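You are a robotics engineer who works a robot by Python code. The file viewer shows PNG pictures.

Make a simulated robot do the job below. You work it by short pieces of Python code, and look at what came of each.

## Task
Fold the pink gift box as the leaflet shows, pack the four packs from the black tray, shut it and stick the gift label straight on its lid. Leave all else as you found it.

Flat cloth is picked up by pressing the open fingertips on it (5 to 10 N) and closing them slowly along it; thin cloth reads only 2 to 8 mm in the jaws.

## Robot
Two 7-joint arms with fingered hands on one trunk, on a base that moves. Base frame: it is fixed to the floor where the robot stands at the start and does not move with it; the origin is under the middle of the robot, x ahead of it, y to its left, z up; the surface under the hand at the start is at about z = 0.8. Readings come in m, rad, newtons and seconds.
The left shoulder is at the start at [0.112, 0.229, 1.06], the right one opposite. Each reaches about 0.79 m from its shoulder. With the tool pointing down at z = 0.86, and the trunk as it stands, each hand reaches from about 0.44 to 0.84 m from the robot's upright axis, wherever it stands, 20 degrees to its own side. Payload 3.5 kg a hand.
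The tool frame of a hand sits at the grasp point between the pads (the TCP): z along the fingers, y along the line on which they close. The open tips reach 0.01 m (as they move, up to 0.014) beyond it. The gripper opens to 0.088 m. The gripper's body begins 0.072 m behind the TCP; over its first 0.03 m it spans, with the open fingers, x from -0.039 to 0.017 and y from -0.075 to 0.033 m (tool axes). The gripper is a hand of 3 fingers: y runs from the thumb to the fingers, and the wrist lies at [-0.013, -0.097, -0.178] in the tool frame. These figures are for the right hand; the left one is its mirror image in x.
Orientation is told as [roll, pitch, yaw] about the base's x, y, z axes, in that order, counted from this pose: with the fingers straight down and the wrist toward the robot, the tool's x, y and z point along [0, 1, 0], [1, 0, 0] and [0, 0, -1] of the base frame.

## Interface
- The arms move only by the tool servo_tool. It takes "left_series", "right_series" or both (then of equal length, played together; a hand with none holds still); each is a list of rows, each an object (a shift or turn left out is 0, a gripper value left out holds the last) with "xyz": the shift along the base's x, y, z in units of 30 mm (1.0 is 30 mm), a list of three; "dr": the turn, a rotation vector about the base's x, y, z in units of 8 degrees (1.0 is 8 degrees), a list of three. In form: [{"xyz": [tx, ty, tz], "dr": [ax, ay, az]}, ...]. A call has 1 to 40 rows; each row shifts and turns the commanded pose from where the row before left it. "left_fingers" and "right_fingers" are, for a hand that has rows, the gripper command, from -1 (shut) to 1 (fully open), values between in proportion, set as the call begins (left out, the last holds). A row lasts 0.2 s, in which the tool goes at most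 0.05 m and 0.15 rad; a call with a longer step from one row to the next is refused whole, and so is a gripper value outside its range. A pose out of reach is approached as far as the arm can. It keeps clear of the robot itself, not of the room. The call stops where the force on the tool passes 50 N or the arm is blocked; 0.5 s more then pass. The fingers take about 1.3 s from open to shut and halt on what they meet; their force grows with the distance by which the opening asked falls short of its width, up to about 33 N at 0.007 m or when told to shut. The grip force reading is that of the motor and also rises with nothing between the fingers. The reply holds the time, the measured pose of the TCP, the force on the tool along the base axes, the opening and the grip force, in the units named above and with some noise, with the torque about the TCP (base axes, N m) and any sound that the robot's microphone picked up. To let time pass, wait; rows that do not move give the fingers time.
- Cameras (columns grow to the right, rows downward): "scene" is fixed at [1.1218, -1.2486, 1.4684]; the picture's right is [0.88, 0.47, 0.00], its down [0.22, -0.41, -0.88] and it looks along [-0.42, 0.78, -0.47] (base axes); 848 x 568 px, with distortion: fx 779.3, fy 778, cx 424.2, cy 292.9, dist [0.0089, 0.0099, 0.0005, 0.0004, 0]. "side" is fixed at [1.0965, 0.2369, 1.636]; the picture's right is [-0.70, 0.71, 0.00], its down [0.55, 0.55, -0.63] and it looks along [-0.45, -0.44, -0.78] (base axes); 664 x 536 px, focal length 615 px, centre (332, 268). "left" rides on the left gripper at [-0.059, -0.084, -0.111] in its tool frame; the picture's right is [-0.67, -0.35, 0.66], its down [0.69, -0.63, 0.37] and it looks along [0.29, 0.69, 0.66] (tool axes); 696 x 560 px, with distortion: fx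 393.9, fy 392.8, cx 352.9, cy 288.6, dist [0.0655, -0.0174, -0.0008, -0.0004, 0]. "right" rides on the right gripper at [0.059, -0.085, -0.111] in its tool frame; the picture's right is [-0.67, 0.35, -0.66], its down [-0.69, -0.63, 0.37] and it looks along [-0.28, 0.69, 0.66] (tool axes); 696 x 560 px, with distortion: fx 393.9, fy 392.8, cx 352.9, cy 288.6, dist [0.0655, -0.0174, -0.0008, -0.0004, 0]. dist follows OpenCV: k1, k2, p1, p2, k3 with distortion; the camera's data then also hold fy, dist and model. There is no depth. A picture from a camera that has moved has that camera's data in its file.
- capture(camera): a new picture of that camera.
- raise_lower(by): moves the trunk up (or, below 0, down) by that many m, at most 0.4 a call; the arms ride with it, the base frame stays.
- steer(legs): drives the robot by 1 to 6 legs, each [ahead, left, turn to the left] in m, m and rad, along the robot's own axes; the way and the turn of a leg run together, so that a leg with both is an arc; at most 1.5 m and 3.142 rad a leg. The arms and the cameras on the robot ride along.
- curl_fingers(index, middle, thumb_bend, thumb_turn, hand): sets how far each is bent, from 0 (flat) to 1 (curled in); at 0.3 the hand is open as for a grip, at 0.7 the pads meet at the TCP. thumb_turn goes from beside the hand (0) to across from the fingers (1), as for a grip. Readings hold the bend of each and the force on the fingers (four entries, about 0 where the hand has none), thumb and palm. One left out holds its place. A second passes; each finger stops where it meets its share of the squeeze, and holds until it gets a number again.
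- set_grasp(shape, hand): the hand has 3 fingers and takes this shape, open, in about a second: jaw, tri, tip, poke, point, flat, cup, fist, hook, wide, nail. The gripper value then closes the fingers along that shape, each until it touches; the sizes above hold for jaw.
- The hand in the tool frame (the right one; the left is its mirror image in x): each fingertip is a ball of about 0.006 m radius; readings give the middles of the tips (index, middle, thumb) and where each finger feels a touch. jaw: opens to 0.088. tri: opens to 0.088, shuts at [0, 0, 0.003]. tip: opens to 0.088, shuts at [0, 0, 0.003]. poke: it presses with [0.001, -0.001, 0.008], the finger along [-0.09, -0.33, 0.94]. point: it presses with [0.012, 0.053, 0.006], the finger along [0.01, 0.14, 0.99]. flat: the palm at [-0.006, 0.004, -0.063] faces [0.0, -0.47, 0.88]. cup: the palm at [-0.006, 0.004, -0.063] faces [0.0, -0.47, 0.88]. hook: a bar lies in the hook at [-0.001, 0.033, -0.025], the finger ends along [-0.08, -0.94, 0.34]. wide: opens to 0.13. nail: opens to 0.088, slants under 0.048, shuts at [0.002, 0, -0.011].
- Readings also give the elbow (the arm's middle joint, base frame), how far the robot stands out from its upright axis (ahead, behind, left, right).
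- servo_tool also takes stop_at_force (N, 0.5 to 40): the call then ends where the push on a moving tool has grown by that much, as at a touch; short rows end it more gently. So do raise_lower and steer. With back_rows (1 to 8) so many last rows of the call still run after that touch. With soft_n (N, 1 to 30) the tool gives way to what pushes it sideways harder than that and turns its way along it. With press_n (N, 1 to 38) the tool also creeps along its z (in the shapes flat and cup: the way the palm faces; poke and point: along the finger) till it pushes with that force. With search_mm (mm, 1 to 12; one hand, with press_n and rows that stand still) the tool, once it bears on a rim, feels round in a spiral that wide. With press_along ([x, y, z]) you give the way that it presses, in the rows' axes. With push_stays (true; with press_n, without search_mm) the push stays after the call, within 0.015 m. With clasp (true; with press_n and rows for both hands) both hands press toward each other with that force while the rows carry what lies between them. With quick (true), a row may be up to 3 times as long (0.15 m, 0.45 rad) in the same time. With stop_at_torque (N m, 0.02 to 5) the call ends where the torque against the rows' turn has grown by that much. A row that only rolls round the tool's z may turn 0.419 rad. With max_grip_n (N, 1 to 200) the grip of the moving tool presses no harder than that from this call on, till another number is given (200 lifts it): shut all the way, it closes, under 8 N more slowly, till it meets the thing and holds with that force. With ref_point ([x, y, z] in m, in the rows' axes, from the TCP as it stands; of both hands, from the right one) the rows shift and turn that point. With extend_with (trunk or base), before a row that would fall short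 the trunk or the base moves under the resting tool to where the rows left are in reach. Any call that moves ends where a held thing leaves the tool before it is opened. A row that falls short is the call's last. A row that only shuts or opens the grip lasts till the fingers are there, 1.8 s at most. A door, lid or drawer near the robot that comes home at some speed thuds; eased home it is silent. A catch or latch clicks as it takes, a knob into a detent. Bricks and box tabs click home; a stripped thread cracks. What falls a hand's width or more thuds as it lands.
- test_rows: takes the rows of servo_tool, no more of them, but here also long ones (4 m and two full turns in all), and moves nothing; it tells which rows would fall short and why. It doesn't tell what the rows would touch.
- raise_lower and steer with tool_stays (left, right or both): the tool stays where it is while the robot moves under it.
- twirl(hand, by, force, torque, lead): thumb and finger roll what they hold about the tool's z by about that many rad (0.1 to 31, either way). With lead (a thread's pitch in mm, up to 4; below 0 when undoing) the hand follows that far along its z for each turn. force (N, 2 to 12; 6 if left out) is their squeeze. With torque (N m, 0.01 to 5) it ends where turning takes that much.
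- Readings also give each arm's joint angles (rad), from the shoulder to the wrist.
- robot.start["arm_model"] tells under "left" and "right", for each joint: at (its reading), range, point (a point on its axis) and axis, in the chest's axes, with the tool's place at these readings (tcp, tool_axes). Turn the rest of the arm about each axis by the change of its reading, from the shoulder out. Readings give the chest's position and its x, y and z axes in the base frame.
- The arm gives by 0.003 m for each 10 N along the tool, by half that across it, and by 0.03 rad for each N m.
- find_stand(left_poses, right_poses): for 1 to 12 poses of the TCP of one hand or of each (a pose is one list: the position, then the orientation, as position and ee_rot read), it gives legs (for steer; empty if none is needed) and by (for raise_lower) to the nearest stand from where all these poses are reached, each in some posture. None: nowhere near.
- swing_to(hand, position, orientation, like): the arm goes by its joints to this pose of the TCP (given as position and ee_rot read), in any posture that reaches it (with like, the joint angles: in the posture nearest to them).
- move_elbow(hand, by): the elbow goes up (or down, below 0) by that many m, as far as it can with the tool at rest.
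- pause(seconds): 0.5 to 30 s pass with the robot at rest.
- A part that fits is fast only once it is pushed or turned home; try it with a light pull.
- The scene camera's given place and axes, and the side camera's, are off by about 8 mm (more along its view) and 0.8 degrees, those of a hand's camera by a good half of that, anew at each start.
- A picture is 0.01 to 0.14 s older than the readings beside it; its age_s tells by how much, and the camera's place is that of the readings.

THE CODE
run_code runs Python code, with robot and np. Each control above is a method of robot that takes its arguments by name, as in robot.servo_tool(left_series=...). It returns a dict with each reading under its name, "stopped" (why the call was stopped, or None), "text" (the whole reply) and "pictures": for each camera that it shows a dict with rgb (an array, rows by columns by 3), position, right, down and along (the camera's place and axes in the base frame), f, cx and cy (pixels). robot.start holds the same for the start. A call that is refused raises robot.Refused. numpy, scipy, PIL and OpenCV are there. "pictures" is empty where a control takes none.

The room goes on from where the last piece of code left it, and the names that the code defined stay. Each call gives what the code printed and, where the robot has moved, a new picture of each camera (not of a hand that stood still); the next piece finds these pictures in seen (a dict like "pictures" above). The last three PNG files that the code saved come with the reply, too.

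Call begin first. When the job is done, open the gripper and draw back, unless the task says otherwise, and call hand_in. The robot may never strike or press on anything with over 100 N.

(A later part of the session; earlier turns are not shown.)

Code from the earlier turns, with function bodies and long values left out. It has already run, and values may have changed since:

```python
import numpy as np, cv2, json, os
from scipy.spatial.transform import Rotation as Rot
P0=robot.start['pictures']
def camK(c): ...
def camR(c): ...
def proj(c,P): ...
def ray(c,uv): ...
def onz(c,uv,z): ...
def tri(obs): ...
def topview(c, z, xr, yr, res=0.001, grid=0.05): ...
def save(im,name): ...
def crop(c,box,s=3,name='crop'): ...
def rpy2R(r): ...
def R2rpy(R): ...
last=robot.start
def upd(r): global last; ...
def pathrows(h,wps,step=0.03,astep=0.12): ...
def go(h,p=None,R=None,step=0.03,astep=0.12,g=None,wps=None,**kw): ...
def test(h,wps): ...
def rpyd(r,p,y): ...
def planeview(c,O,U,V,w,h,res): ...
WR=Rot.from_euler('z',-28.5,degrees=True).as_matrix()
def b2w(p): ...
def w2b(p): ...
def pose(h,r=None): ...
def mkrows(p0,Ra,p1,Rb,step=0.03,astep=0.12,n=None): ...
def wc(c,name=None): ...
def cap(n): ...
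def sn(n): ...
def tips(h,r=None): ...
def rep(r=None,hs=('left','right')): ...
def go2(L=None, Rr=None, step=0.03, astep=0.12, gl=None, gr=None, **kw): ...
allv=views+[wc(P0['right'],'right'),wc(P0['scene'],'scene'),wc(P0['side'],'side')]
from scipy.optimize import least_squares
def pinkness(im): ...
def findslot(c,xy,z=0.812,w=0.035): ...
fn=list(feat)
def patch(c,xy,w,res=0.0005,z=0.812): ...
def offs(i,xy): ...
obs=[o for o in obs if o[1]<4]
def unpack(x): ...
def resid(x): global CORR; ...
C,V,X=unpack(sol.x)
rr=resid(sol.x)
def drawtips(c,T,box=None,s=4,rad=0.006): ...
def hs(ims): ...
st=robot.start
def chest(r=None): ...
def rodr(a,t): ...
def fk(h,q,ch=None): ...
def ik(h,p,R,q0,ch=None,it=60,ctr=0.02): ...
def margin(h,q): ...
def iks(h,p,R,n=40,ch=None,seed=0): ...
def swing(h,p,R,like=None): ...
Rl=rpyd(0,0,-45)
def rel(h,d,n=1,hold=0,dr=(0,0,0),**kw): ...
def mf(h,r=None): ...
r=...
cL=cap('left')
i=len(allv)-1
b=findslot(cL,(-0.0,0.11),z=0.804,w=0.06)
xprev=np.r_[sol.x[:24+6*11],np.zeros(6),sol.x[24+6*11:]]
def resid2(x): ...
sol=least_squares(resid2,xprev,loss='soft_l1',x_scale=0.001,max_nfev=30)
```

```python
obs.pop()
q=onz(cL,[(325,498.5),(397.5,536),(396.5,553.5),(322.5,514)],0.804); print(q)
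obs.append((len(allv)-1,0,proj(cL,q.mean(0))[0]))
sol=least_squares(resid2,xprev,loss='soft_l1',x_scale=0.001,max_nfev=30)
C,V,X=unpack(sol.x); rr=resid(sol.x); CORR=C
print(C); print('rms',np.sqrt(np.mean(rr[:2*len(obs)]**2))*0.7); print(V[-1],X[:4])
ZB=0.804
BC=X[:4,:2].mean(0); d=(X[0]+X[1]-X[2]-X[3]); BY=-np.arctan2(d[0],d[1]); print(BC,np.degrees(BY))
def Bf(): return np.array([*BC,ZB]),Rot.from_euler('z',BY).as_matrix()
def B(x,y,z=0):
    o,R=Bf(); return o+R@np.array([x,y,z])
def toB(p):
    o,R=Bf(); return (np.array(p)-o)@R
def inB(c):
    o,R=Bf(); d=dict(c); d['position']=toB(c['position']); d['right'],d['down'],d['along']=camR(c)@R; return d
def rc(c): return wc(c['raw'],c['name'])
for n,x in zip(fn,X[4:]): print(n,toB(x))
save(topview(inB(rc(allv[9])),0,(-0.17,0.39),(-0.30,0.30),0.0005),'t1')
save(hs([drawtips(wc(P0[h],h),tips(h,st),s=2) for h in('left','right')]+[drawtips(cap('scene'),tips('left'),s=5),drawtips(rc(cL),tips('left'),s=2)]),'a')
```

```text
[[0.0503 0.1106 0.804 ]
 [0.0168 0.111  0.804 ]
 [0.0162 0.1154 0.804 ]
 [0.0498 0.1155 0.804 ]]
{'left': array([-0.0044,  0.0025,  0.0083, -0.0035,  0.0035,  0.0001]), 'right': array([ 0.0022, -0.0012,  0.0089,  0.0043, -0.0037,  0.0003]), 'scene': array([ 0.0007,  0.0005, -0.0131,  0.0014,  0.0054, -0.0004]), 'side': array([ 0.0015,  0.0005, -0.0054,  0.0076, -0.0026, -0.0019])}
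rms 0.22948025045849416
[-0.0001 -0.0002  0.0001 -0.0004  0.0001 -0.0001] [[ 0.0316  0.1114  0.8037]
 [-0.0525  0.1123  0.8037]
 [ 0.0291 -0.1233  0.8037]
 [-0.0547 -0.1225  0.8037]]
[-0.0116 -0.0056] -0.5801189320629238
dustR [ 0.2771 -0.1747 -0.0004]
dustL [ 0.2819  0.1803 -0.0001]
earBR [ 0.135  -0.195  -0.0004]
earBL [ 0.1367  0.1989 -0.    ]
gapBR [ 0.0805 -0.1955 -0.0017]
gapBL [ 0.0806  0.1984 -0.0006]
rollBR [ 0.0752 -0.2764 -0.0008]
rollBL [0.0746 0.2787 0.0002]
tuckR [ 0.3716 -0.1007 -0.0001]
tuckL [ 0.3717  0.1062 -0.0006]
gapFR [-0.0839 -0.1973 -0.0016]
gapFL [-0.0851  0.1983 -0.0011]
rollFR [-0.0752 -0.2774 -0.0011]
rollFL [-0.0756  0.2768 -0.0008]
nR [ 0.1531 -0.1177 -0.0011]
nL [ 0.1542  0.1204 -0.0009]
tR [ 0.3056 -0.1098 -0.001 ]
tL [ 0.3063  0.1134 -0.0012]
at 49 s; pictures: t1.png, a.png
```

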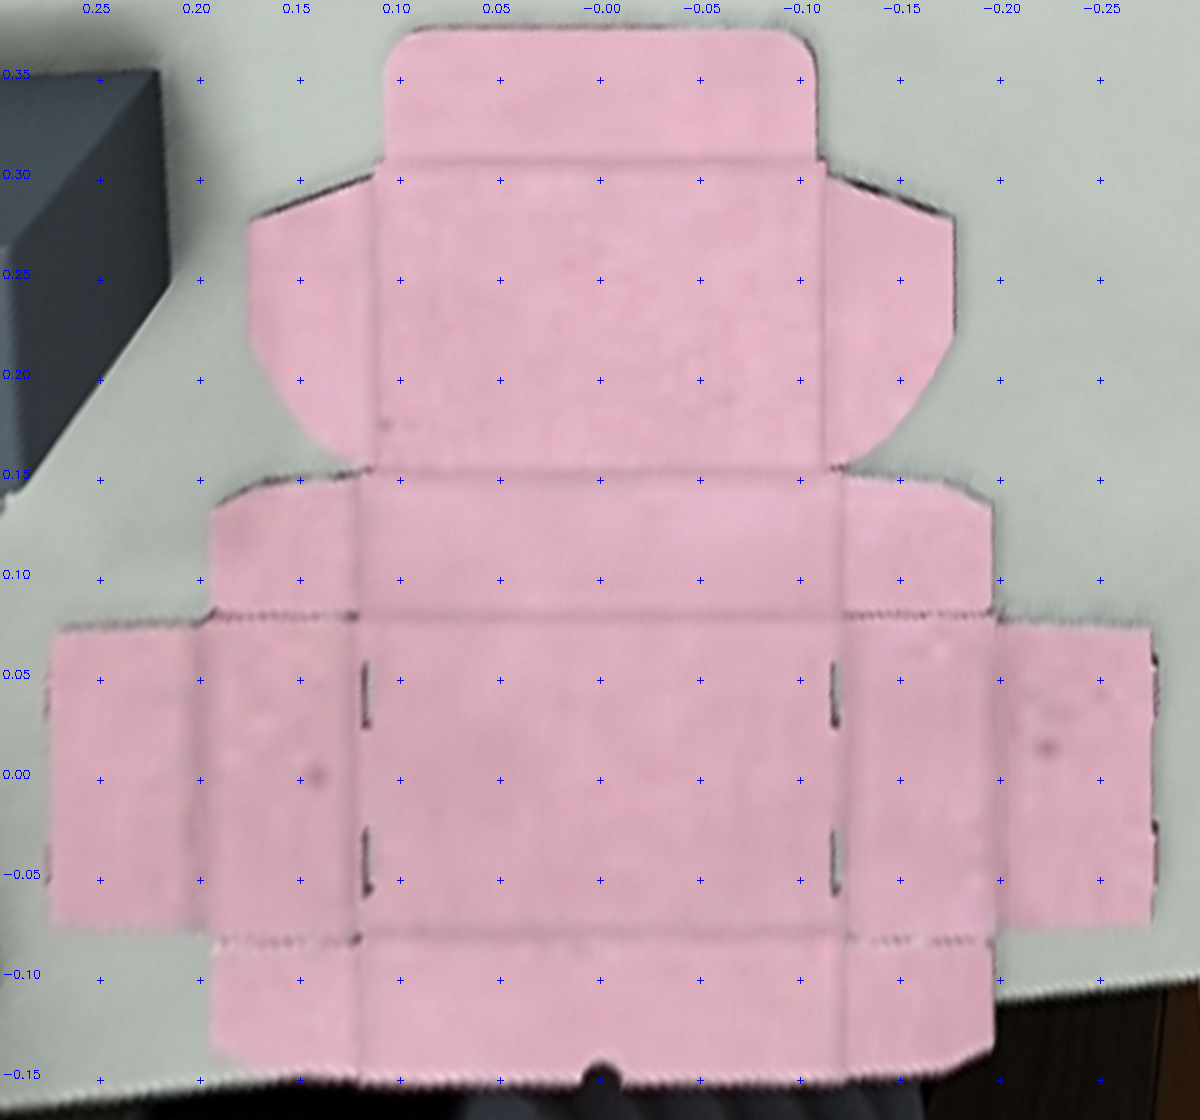

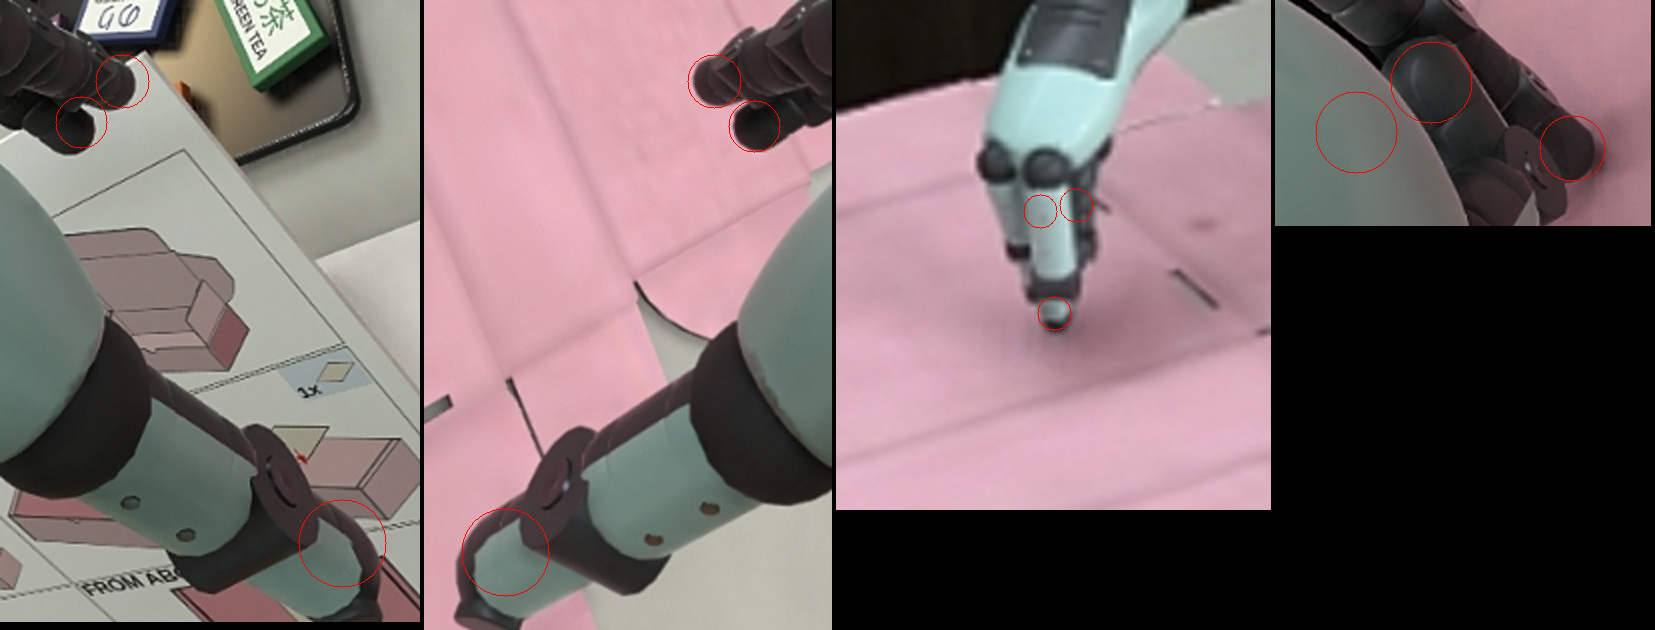

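```python
def tcp_for(P,R,tp): return np.array(P)-R@np.array(tp)
def BR(r,p,y): return Bf()[1]@rpyd(r,p,y)
upd(robot.set_grasp(shape='jaw',hand='right')); upd(robot.pause(seconds=0.6)); print(last['right_fingertips'])
TH=np.array([0.0003,-0.0498,0.001])
Ra=BR(0,-40,15)
wps=[(tcp_for(B(-0.17,-0.10,0.10),Ra,TH),Ra),(tcp_for(B(-0.175,-0.08,-0.025),Ra,TH),Ra),(tcp_for(B(-0.141,-0.07,-0.025),Ra,TH),Ra)]
test('right',wps)
```

```text
[[0.005, 0.0489, 0.0022], [-0.0084, 0.049, 0.0044], [-0.0004, -0.0501, 0.0005]]
right hand would fall short: row 5, 6, 7, 8 (row 5: joint 4 at its end (1 is at the shoulder); short by 0.036 m and 0.087 rad; another posture of the arm reaches the last pose; with extend_with the robot looks for a place from which the rows are in reach)
right fingertips at the last pose, as now bent (base frame): [[0.27, -0.367, 0.841], [0.268, -0.381, 0.839], [0.195, -0.353, 0.778]]
at 51 s; pictures: scene, right, side
```

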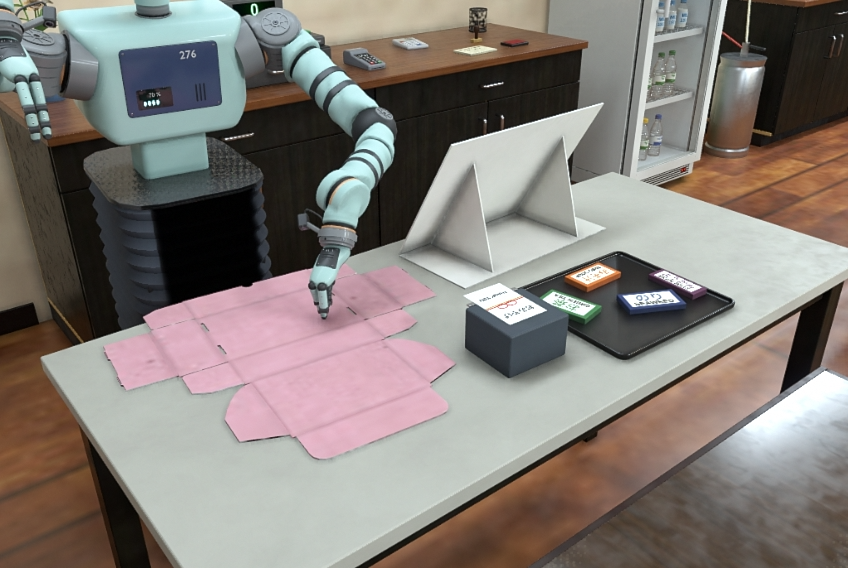

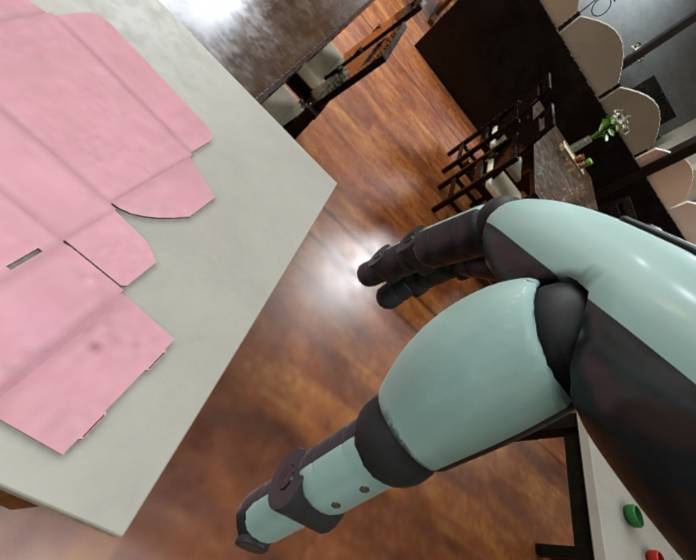

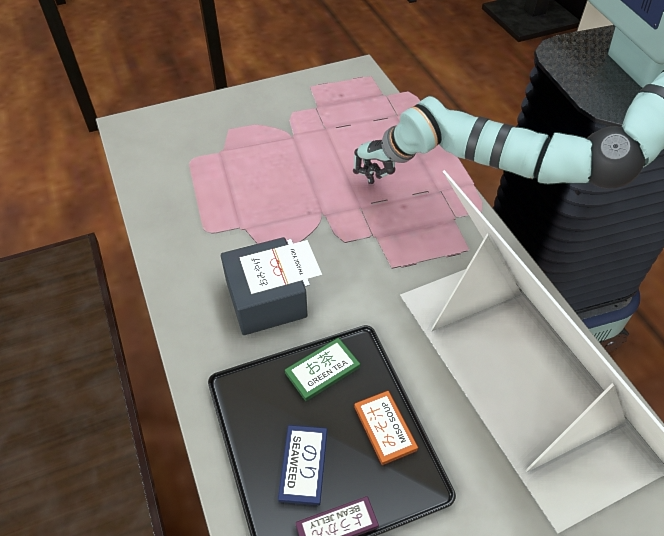

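```python
Rb=BR(0,-15,15)
wps=[(tcp_for(B(-0.14,-0.12,0.08),Rb,TH),Rb),(tcp_for(B(-0.18,-0.08,0.02),Rb,TH),Rb),(tcp_for(B(-0.18,-0.07,-0.025),Ra,TH),Ra),(tcp_for(B(-0.141,-0.07,-0.025),Ra,TH),Ra)]
test('right',wps)
def sim(h,wps,q=None,verbose=True):
    q=np.array(last[h+'_joint angles']) if q is None else q; p,R=pose(h)
    for p1,R1 in wps:
        rv=Rot.from_matrix(R1@R.T).as_rotvec()
        for t in np.linspace(0,1,6)[1:]:
            q,e=ik(h,p+(np.array(p1)-p)*t,Rot.from_rotvec(rv*t).as_matrix()@R,q)
        p,R=np.array(p1),R1
        P=fk(h,q)[2]
        if verbose: print(q.round(2),'e%.3f'%e,'elb',P[3].round(2),'wr',P[5].round(2))
    return q
sim('right',wps)
```

```text
every row is in reach
right fingertips at the last pose, as now bent (base frame): [[0.27, -0.367, 0.842], [0.268, -0.38, 0.84], [0.195, -0.353, 0.779]]
[ 0.87  0.95 -1.07  2.27  0.68 -1.52  1.72] e0.000 elb [-0.31 -0.44  1.05] wr [-0.24 -0.16  1.04]
[ 0.76  0.76 -1.2   2.22  0.45 -1.61  1.8 ] e0.000 elb [-0.32 -0.4   0.99] wr [-0.28 -0.12  0.98]
[ 0.58  0.72 -1.39  2.08 -0.4  -1.46  2.06] e0.000 elb [-0.37 -0.4   0.95] wr [-0.34 -0.12  0.89]
[ 0.65  0.72 -1.36  1.99 -0.36 -1.38  2.07] e0.000 elb [-0.35 -0.4   0.96] wr [-0.3  -0.12  0.89]
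at 51 s; pictures: scene, side
```

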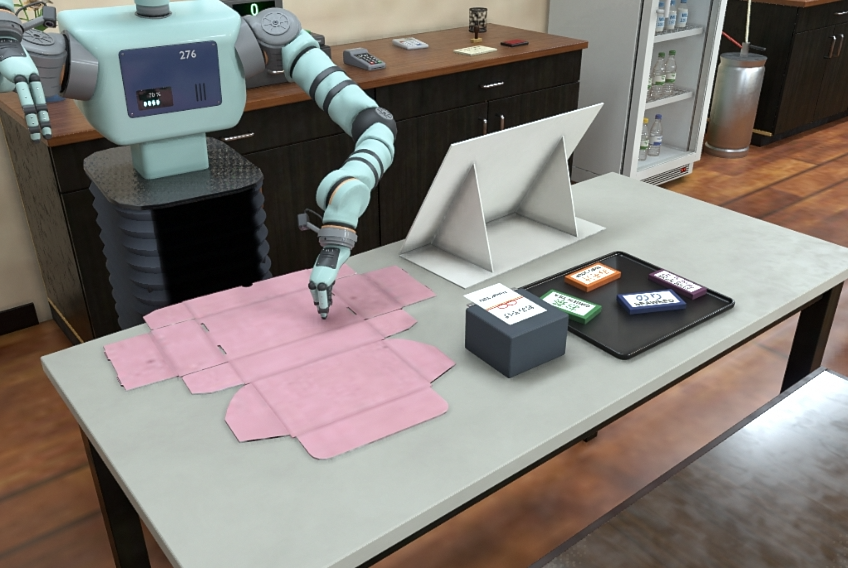

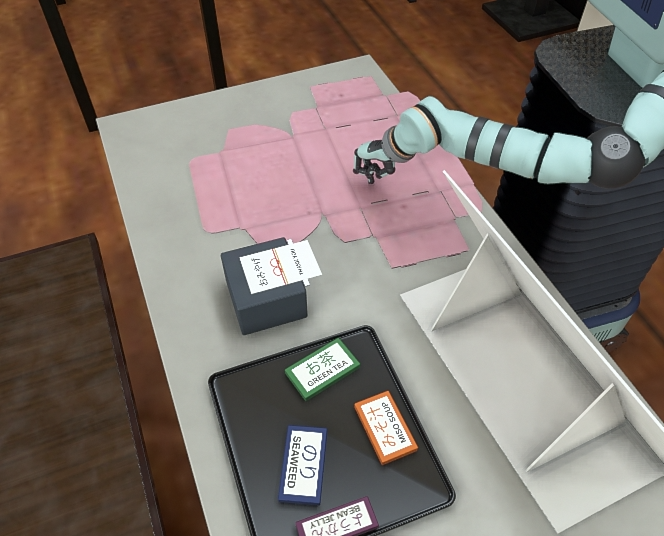

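```python
go('right',wps=wps[:3]); rep()
go('right',wps=[(tcp_for(B(-0.143,-0.07,-0.022),Ra,TH),Ra)],step=0.01,stop_at_force=4); rep(hs=['right']); print(toB(tips('right')))
```

```text
t 55.5 stopped None
left [0.0306 0.0597 0.8126] [ -0.   -0.1 -45.1] F [1.8 0.3 7.6] w 0.0002 g 0.0 ff [8.3, 0.0, 0.0, 0.0, 0.1, 0.0] elb [-0.25  0.32  1.02]
right [-0.156  -0.0644  0.8104] [ -0.2 -39.9  14.1] F [ 0.5  0.2 -0.8] w 0.0857 g 0.2 ff [0.0, 0.1, 0.0, 0.0, 0.1, 0.1] elb [-0.37 -0.4   0.95]
  > left_touch: [[-0.0044, 0.0035, 0.0088], -, -]
  > right joints allow a turn about the tool's z of: [1.571, -2.618]
t 58.0 stopped stopped in row 4 (right hand): the force on the tool changed by as much as was asked; the commanded pose now lies on the row's line, as far along as the tool got
right [-0.1185 -0.0658  0.8151] [ -0.2 -40.1  14.7] F [-1.  -0.5  0. ] w 0.0799 g 0.0 ff [0.0, 0.0, 0.1, 0.0, 0.7, 0.1] elb [-0.35 -0.4   0.96]
  > left_touch: [[-0.0046, 0.0053, 0.0094], -, -]
  > right_touch: [-, -, [-0.0013, -0.0384, -0.0121]]
  > right joints allow a turn about the tool's z of: [1.571, -3.316]
  > stopped in row 4 (right hand): the force on the tool changed by as much as was asked; the commanded pose now lies on the row's line, as far along as the tool got
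[[-0.0702 -0.0463  0.0409]
 [-0.0656 -0.0599  0.041 ]
 [-0.1399 -0.0698 -0.0206]]
at 58 s; pictures: scene, right, side
```

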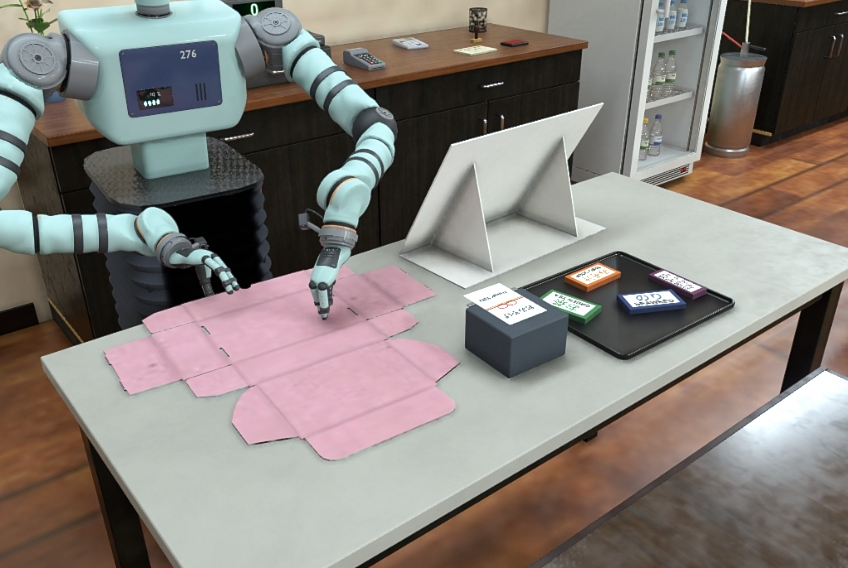

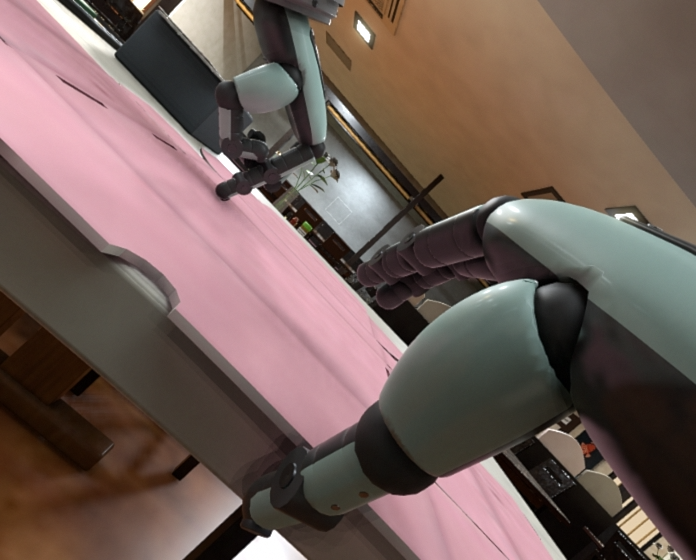

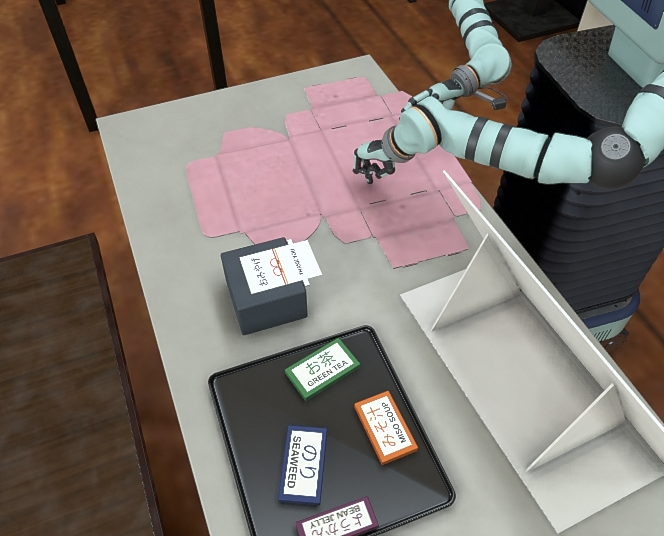

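```python
def mir(P): return [(x,-y) for x,y in P]
def mirx(P): return [(-x,y) for x,y in P]
earB=[(0.083,0.121),(0.083,0.193),(0.086,0.196),(0.136,0.196),(0.148,0.172),(0.152,0.121)]
earF=[(-0.083,0.121),(-0.083,0.193),(-0.086,0.196),(-0.135,0.196),(-0.147,0.172),(-0.151,0.121)]
dust=[(0.157,0.112),(0.158,0.122),(0.168,0.141),(0.19,0.160),(0.222,0.176),(0.281,0.176),(0.302,0.112)]
side=[(-0.081,0.122),(-0.081,0.196),(0.081,0.196),(0.081,0.122)]
strip=[(-0.078,0.196),(-0.078,0.203),(0.078,0.203),(0.078,0.196)]
roll=[(-0.078,0.203),(-0.075,0.276),(-0.058,0.276),(-0.056,0.279),(-0.028,0.279),(-0.026,0.276),(0.026,0.276),(0.028,0.279),(0.056,0.279),(0.058,0.276),(0.075,0.276),(0.078,0.203)]
PAN={'base':(None,None,None,[(-0.08,-0.122),(-0.08,0.122),(0.08,0.122),(0.08,-0.122)]),
'front':('base',(-0.080,0),(0,1,0),[(-0.08,-0.121),(-0.08,0.121),(-0.153,0.121),(-0.153,0.011),(-0.145,0.008),(-0.142,0),(-0.145,-0.008),(-0.153,-0.011),(-0.153,-0.121)]),
'back':('base',(0.081,0),(0,-1,0),[(0.081,-0.121),(0.081,0.121),(0.155,0.121),(0.155,-0.121)]),
'lid':('back',(0.155,0),(0,-1,0),[(0.155,-0.112),(0.155,0.112),(0.310,0.112),(0.310,-0.112)]),
'tuck':('lid',(0.310,0),(0,-1,0),[(0.31,-0.108),(0.31,0.108),(0.358,0.108),(0.371,0.102),(0.376,0.09),(0.376,-0.09),(0.371,-0.102),(0.358,-0.108)]),
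}
for s,n in((1,'L'),(-1,'R')):
    f=(lambda P:P) if s==1 else mir
    PAN['eF'+n]=('front',(0,0.121*s),(s,0,0),f(earF)); PAN['eB'+n]=('back',(0,0.121*s),(s,0,0),f(earB))
    PAN['d'+n]=('lid',(0,0.112*s),(s,0,0),f(dust))
    PAN['s'+n]=('base',(0,0.122*s),(s,0,0),f(side)); PAN['t'+n]=('s'+n,(0,0.196*s),(s,0,0),f(strip)); PAN['r'+n]=('t'+n,(0,0.203*s),(s,0,0),f(roll))
M=dict(x=BC[0],y=BC[1],yaw=np.degrees(BY),z=ZB,pit=0.,rol=0.,**{k:0. for k in PAN if k!='base'})
def frames(m):
    T={'base':(Rot.from_euler('xyz',[m['rol'],m['pit'],m['yaw']],degrees=True).as_matrix(),np.array([m['x'],m['y'],m['z']]))}
    for k,(par,hp,ax,poly) in PAN.items():
        if par is None: continue
        Rp,tp=T[par]; Rk=rodr(ax,np.radians(m[k])); hp=np.array([*hp,-0.001])
        T[k]=(Rp@Rk,tp+Rp@(hp-Rk@hp))
    return T
def pp(k,x,y,z=0,m=None,**kw):
    R,t=frames({**(m or M),**kw})[k]; return R@np.array([x,y,z])+t
def polys(m):
    T=frames(m); return {k:np.c_[np.array(PAN[k][3]),np.zeros(len(PAN[k][3]))]@T[k][0].T+T[k][1] for k in PAN}
def dens(P,d=0.006):
    out=[]
    for a,b in zip(P,np.roll(P,-1,0)):
        n=max(1,int(np.linalg.norm(b-a)/d)); out+=[a+(b-a)*t/n for t in range(n)]
    return np.array(out)
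DP={k:dens(np.c_[np.array(PAN[k][3]),np.zeros(len(PAN[k][3]))]) for k in PAN}
def overlay(c,m=None,s=2,box=None,T=None):
    m=m or M; Tm=frames(m); H,Wd=c['rgb'].shape[:2]
    Q={k:DP[k]@Tm[k][0].T+Tm[k][1] for k in PAN}
    U={k:proj(c,Q[k]) for k in Q}
    if box is None:
        if c['name'] in('scene','side'):
            a=np.vstack(list(U.values())); box=(max(0,int(a[:,0].min()-25)),max(0,int(a[:,1].min()-40)),min(Wd,int(a[:,0].max()+25)),min(H,int(a[:,1].max()+20)))
        else: box=(0,0,Wd,H)
    im=crop(c,box,s,None)
    for k in U:
        ok=(Q[k]-c['position'])@c['along']>0.02
        for q in U[k][ok]: 
            if abs(q).max()<3000: cv2.circle(im,(int((q[0]-box[0]+0.5)*s),int((q[1]-box[1]+0.5)*s)),1,(0,60,255),-1)
    return im
def masks(c):
    im=cv2.GaussianBlur(c['rgb'],(0,0),0.6).astype(float); r,g,b=im[...,0],im[...,1],im[...,2]; s=im.sum(-1)/3+20
    pink=((r-g)/s>0.11)&((b-g)/s>-0.03)&(r>85)
    gray=(abs(r-g)/s<0.06)&(abs(b-g)/s<0.12)&(g>110)&((g-r)/s<0.055)
    floor=((r-b)/s>0.25)&((g-b)/s>0.08)
    return pink,gray|floor
def render(c,m,ss=2):
    H,Wd=c['rgb'].shape[:2]; im=np.zeros((H*ss,Wd*ss),np.uint8); Tm=frames(m)
    for k in PAN:
        Q=DP[k][::1]@Tm[k][0].T+Tm[k][1]; ok=(Q-c['position'])@c['along']>0.02
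        if ok.sum()<3: continue
        U=np.clip(proj(c,Q[ok]),-2000,3000)
        cv2.fillPoly(im,[np.round(((U+0.5)*ss-0.5)*16).astype(np.int32)],255,cv2.LINE_8,4)
    return cv2.resize(im,(Wd,H),interpolation=cv2.INTER_AREA)/255.
def fit(keys,cams,m=None,steps=(4,2,1,0.5,0.25)):
    m=dict(m or M); D_=[]
    for c in cams:
        p,g=masks(c); near=cv2.dilate((render(c,m)>0).astype(np.uint8),np.ones((61,61),np.uint8))>0
        D_.append((c,p&near,g&near,1.0 if c['name'] in('scene','side') else 0.25))
    def cost(m):
        t=0
        for c,p,g,w in D_:
            r=render(c,m); t+=w*((1-r[p]).sum()+r[g].sum())
        return t
    best=cost(m); sc=lambda k:{'x':0.001,'y':0.001,'z':0.001,'yaw':0.4,'pit':0.4,'rol':0.4}.get(k,1.5)
    for st_ in steps:
        for it in range(8):
            imp=False
            for k in keys:
                for sg in(1,-1):
                    moved=False
                    while True:
                        m2={**m,k:m[k]+sg*st_*sc(k)}; c2=cost(m2)
                        if c2<best-0.01: best,m,imp,moved=c2,m2,True,True
                        else: break
                    if moved: break
            if not imp: break
    print('cost',round(best),{k:round(float(m[k]),4 if k in 'xyz' else 1) for k in keys}); return m
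def Bf(): return np.array([M['x'],M['y'],ZB]),Rot.from_euler('z',M['yaw'],degrees=True).as_matrix()
def show(cams=None,s=3):
    cams=cams or [cap('scene'),cap('side')]
    for i,c in enumerate(cams): save(overlay(c,s=s if c['name'] in('scene','side') else 1.5),'o%d'%i)
import time; t0=time.time()
cs=[sn('scene'),sn('side')]
M=fit(['yaw','x','y'],cs); print(time.time()-t0); show(cs)
```

```text
cost 1612 {'yaw': 1.0, 'x': -0.0061, 'y': -0.0061}
1.170717716217041
at 58 s; pictures: o0.png, o1.png
```

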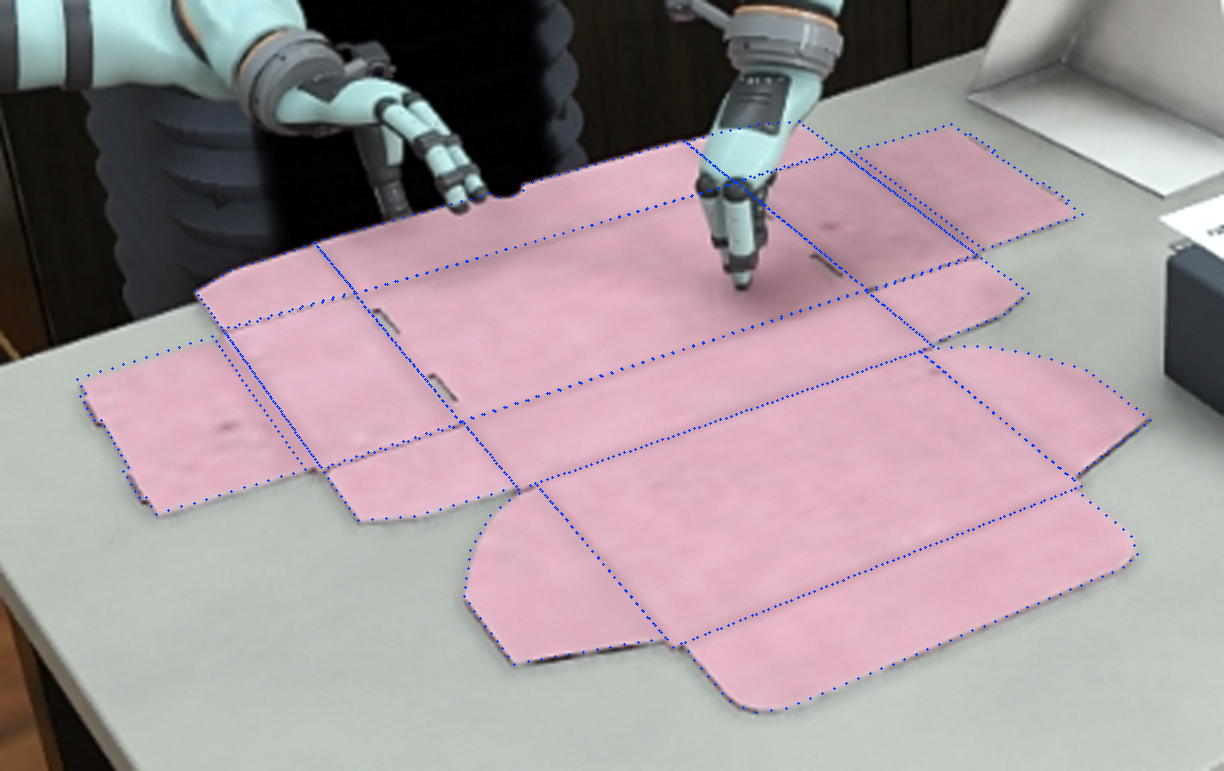

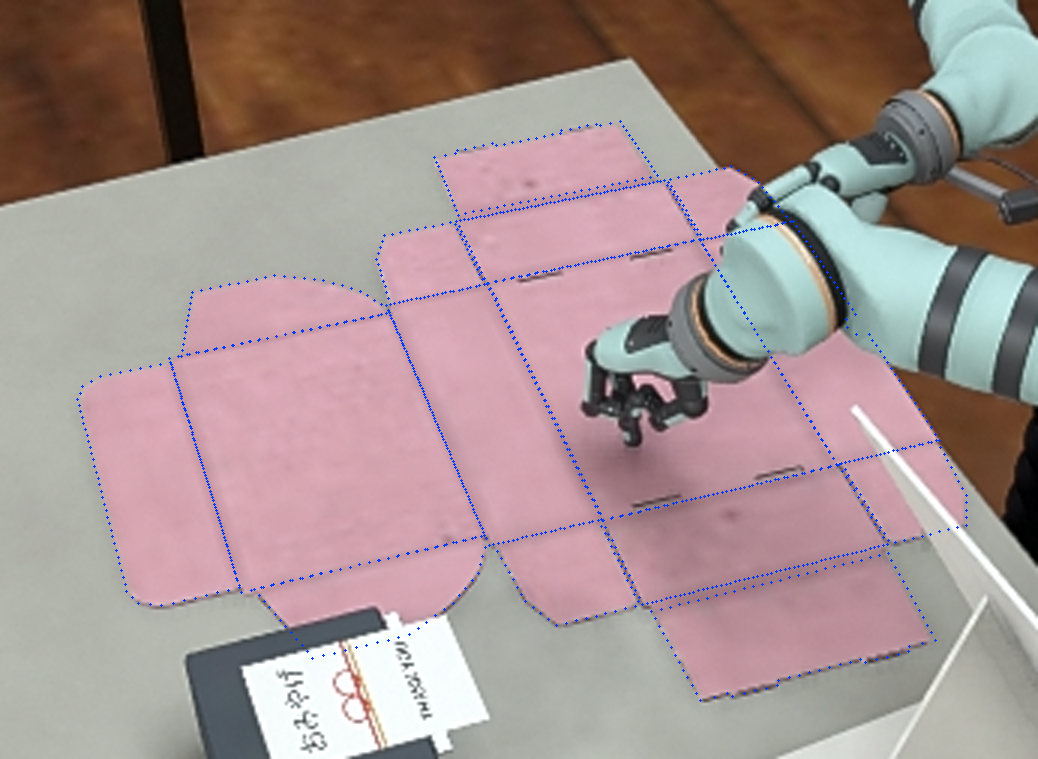

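```python
def touch(h):
    t=last.get(h+'_touch'); 
    if t is None: return None
    p,R=pose(h); return [None if not isinstance(a,(list,tuple,np.ndarray)) else toB(p+R@np.array(a)).round(4).tolist() for a in t]
for k in range(4):
    r=rel('right',(0.001*k,0,0.012),2,3); print(toB(tips('right')[2]),mf('right').round(1),r['right_finger forces'],r.get('right_touch'))
cs=[cap('scene'),cap('side')]; M['front']=25; M=fit(['front','yaw','x','y'],cs); show(cs)
```

```text
[-0.1497 -0.0669 -0.0101] [-0.  -0.5 -0.2] [0.0, 0.0, 0.1, 0.0, 0.4, 0.0] [None, None, [-0.0011, -0.0437, -0.0016]]
[-0.1503 -0.0658  0.0029] [-0.3 -0.  -0. ] [0.1, 0.0, 0.0, 0.0, 0.3, 0.1] [None, None, [-0.0008, -0.0482, 0.0063]]
[-0.1476 -0.0665  0.014 ] [-0.  -0.   0.2] [0.0, 0.1, 0.0, 0.0, 0.0, 0.1] None
[-0.1447 -0.0661  0.0263] [-0.1  0.2  0.3] [0.1, 0.0, 0.0, 0.1, 0.0, 0.1] None
cost 1611 {'front': 0.6, 'yaw': 2.0, 'x': -0.0001, 'y': -0.0083}
at 65 s; pictures: scene, right, side, o0.png, o1.png
```

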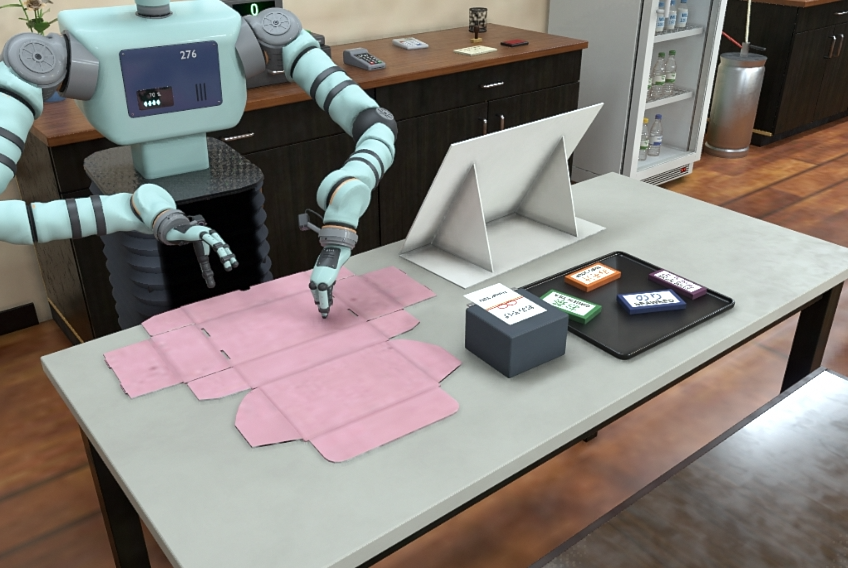

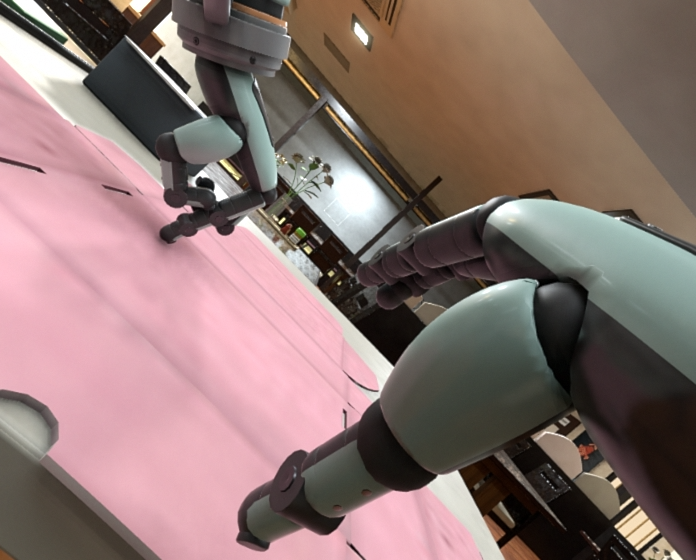

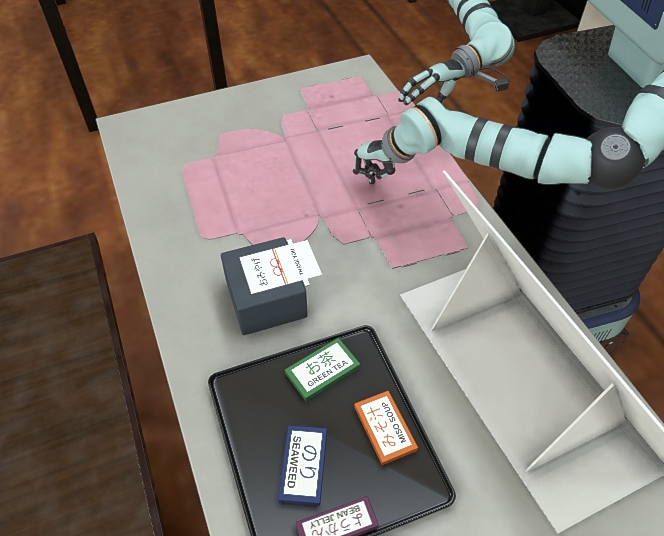

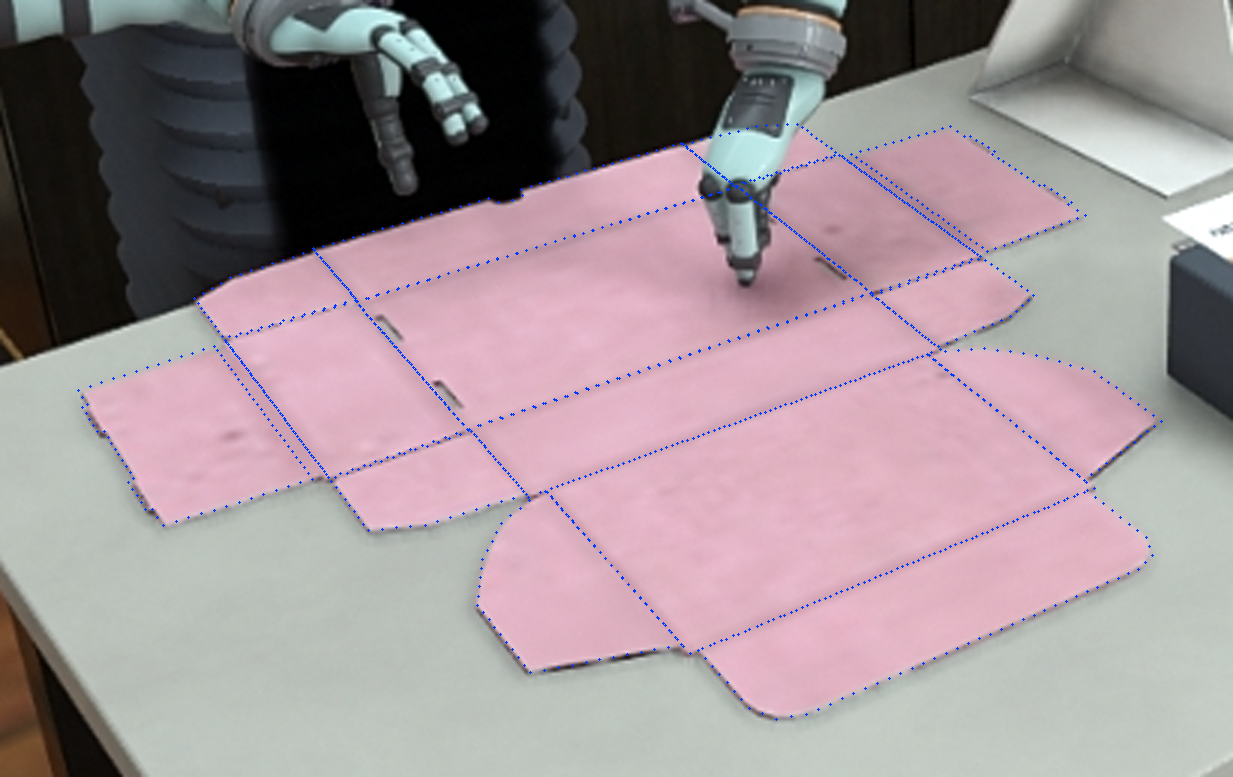

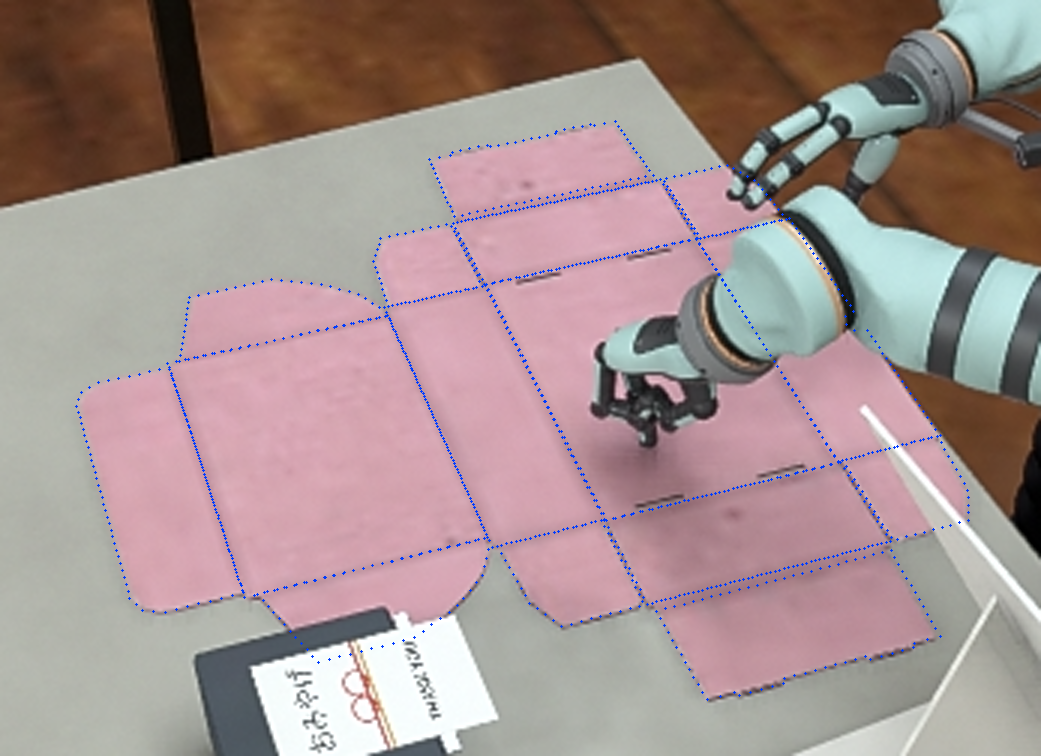

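```python
rep(); print(last['left_fingertips'],last['left_bend'],tips('left'))
go('right',(-0.10,-0.16,0.95),rpyd(0,-10,15))
for v in (0.0,0.15,0.3,0.45,0.6,0.7,0.85,1.0):
    upd(robot.curl_fingers(hand='right',index=v,middle=v,thumb_bend=min(v,0.6),thumb_turn=0.97)); upd(robot.pause(seconds=0.5)); print(v,last['right_bend'],last['right_fingertips'])
```

```text
t 64.7 stopped None
left [0.0309 0.0598 0.8106] [ -0.   -0.1 -45.1] F [-0.5 -0.3 -0.1] w 0.0002 g 0.1 ff [0.0, 0.0, 0.0, 0.0, 0.0, 0.0] elb [-0.25  0.32  1.02]
right [-0.1134 -0.0649  0.8632] [ -0.1 -39.9  14.6] F [0.3 0.6 0. ] w 0.0809 g 0.1 ff [0.1, 0.0, 0.0, 0.1, 0.0, 0.1] elb [-0.34 -0.41  0.98]
  > left_mean force: [0.04, 0.08, 0.02]
  > right_mean force: [0.01, 0.18, 0.28]
  > right joints allow a turn about the tool's z of: [1.396, -3.142]
[[-0.0011, -0.0011, 0.0019], [0.0079, -0.0023, -0.0389], [-0.0051, -0.0031, -0.0349]] [0.71, 0.93, 1.0, 1.0] [[0.0294 0.0598 0.8087]
 [0.0349 0.067  0.8495]
 [0.0251 0.0584 0.8455]]
0.0 [0.0, 0.0, 0.08, 0.91] [[0.0094, 0.0787, -0.0188], [-0.0084, 0.0867, -0.0135], [0.006, -0.064, -0.0057]]
0.15 [0.14, 0.06, 0.21, 0.94] [[0.0079, 0.0668, -0.0068], [-0.0099, 0.0794, -0.0057], [0.0049, -0.0601, -0.0034]]
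0.3 [0.3, 0.14, 0.34, 0.95] [[0.0054, 0.0488, 0.0024], [-0.0103, 0.0706, 0.0019], [0.0044, -0.0507, 0.0003]]
0.45 [0.44, 0.19, 0.48, 0.97] [[0.0043, 0.0337, 0.0039], [-0.0085, 0.0624, 0.0061], [0.004, -0.0338, 0.0023]]
0.6 [0.6, 0.46, 0.55, 0.99] [[0.0052, 0.0164, 0.0037], [-0.0088, 0.0277, 0.01], [0.0029, -0.0182, 0.0024]]
0.7 [0.69, 0.7, 0.6, 0.99] [[0.0047, 0.0058, 0.0034], [-0.0098, 0.0058, 0.0038], [0.004, -0.0181, 0.0033]]
0.85 [0.85, 0.85, 0.42, 1.0] [[0.0044, -0.0132, -0.0221], [-0.0086, -0.012, -0.0235], [0.0028, -0.0183, 0.0028]]
1.0 [1.0, 1.0, 0.41, 0.96] [[0.0043, -0.0041, -0.0478], [-0.0078, -0.0065, -0.0482], [0.0027, -0.019, 0.0033]]
at 82 s; pictures: scene, right, side
```

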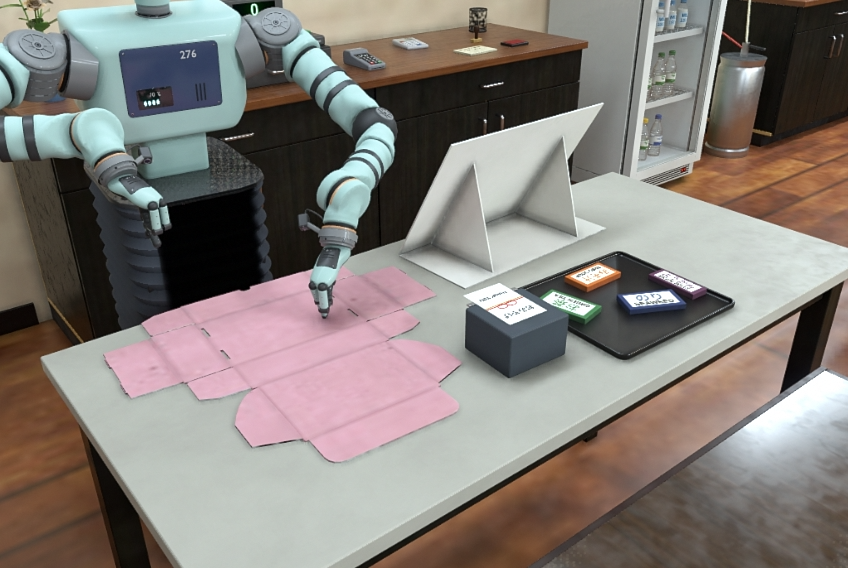

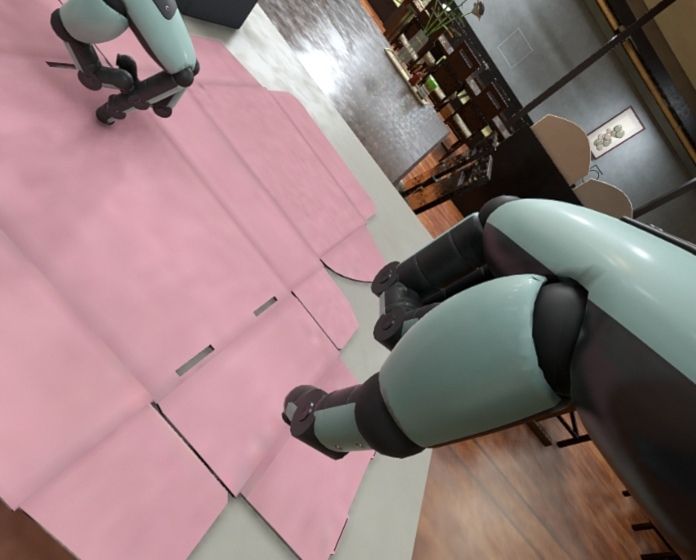

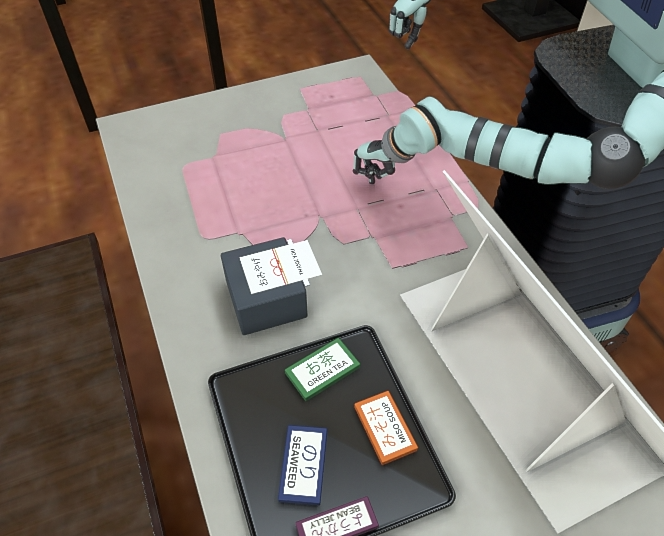

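```python
rel('left',(0,0,0.06),3)
upd(robot.set_grasp(shape='jaw',hand='left'))
upd(robot.set_grasp(shape='jaw',hand='right'))
c=cap('scene'); save(topview(c,0.802,(-0.25,0.6),(-0.45,0.45),0.0008),'t1')
go('right',(-0.12,-0.30,0.98),rpyd(0,-10,15))
Rl=BR(0,0,-88)
wps=[(B(0.05,0.0,0.05),Rl),(B(0.05,0.0,0.016),Rl)]
sim('left',wps); go('left',wps=wps); rep(); print(toB(tips('left')),last['left_joint angles'])
```

```text
[ 1.37  0.15 -0.77  0.38  1.96 -1.38 -0.86] e0.000 elb [-0.21  0.18  1.09] wr [0.06 0.09 1.03]
[ 1.38  0.08 -0.78  0.19  2.   -1.31 -1.02] e0.006 elb [-0.22  0.16  1.09] wr [0.05 0.09 1.  ]
t 90.8 stopped None
left [ 0.0515 -0.0065  0.8357] [  0.1  -0.1 -85.9] F [-0.2  0.4  0.2] w 0.0867 g 0.0 ff [0.0, 0.1, 0.0, 0.0, 0.0, 0.1] elb [-0.21  0.15  1.1 ]
right [-0.1213 -0.2983  0.9831] [ 0.1 -9.9 14.9] F [-0.4 -1.2  0.7] w 0.0815 g 0.0 ff [0.0, 0.0, 0.0, 0.1, 0.0, 0.1] elb [-0.44 -0.53  1.23]
  > left hand out of reach, approached as far as the arm can: row 8 (row 8: the arm is stretched; short by 0.018 m and 0.0 rad)
  > left joints allow a turn about the tool's z of: [0.0, 0.0]
[[ 0.0485 -0.047   0.0291]
 [ 0.0624 -0.05    0.0292]
 [ 0.0506  0.0498  0.0304]] [1.431, 0.054, -0.628, 0.126, 1.883, -1.367, -1.026]
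at 91 s; pictures: scene, right, left, side, t1.png
```

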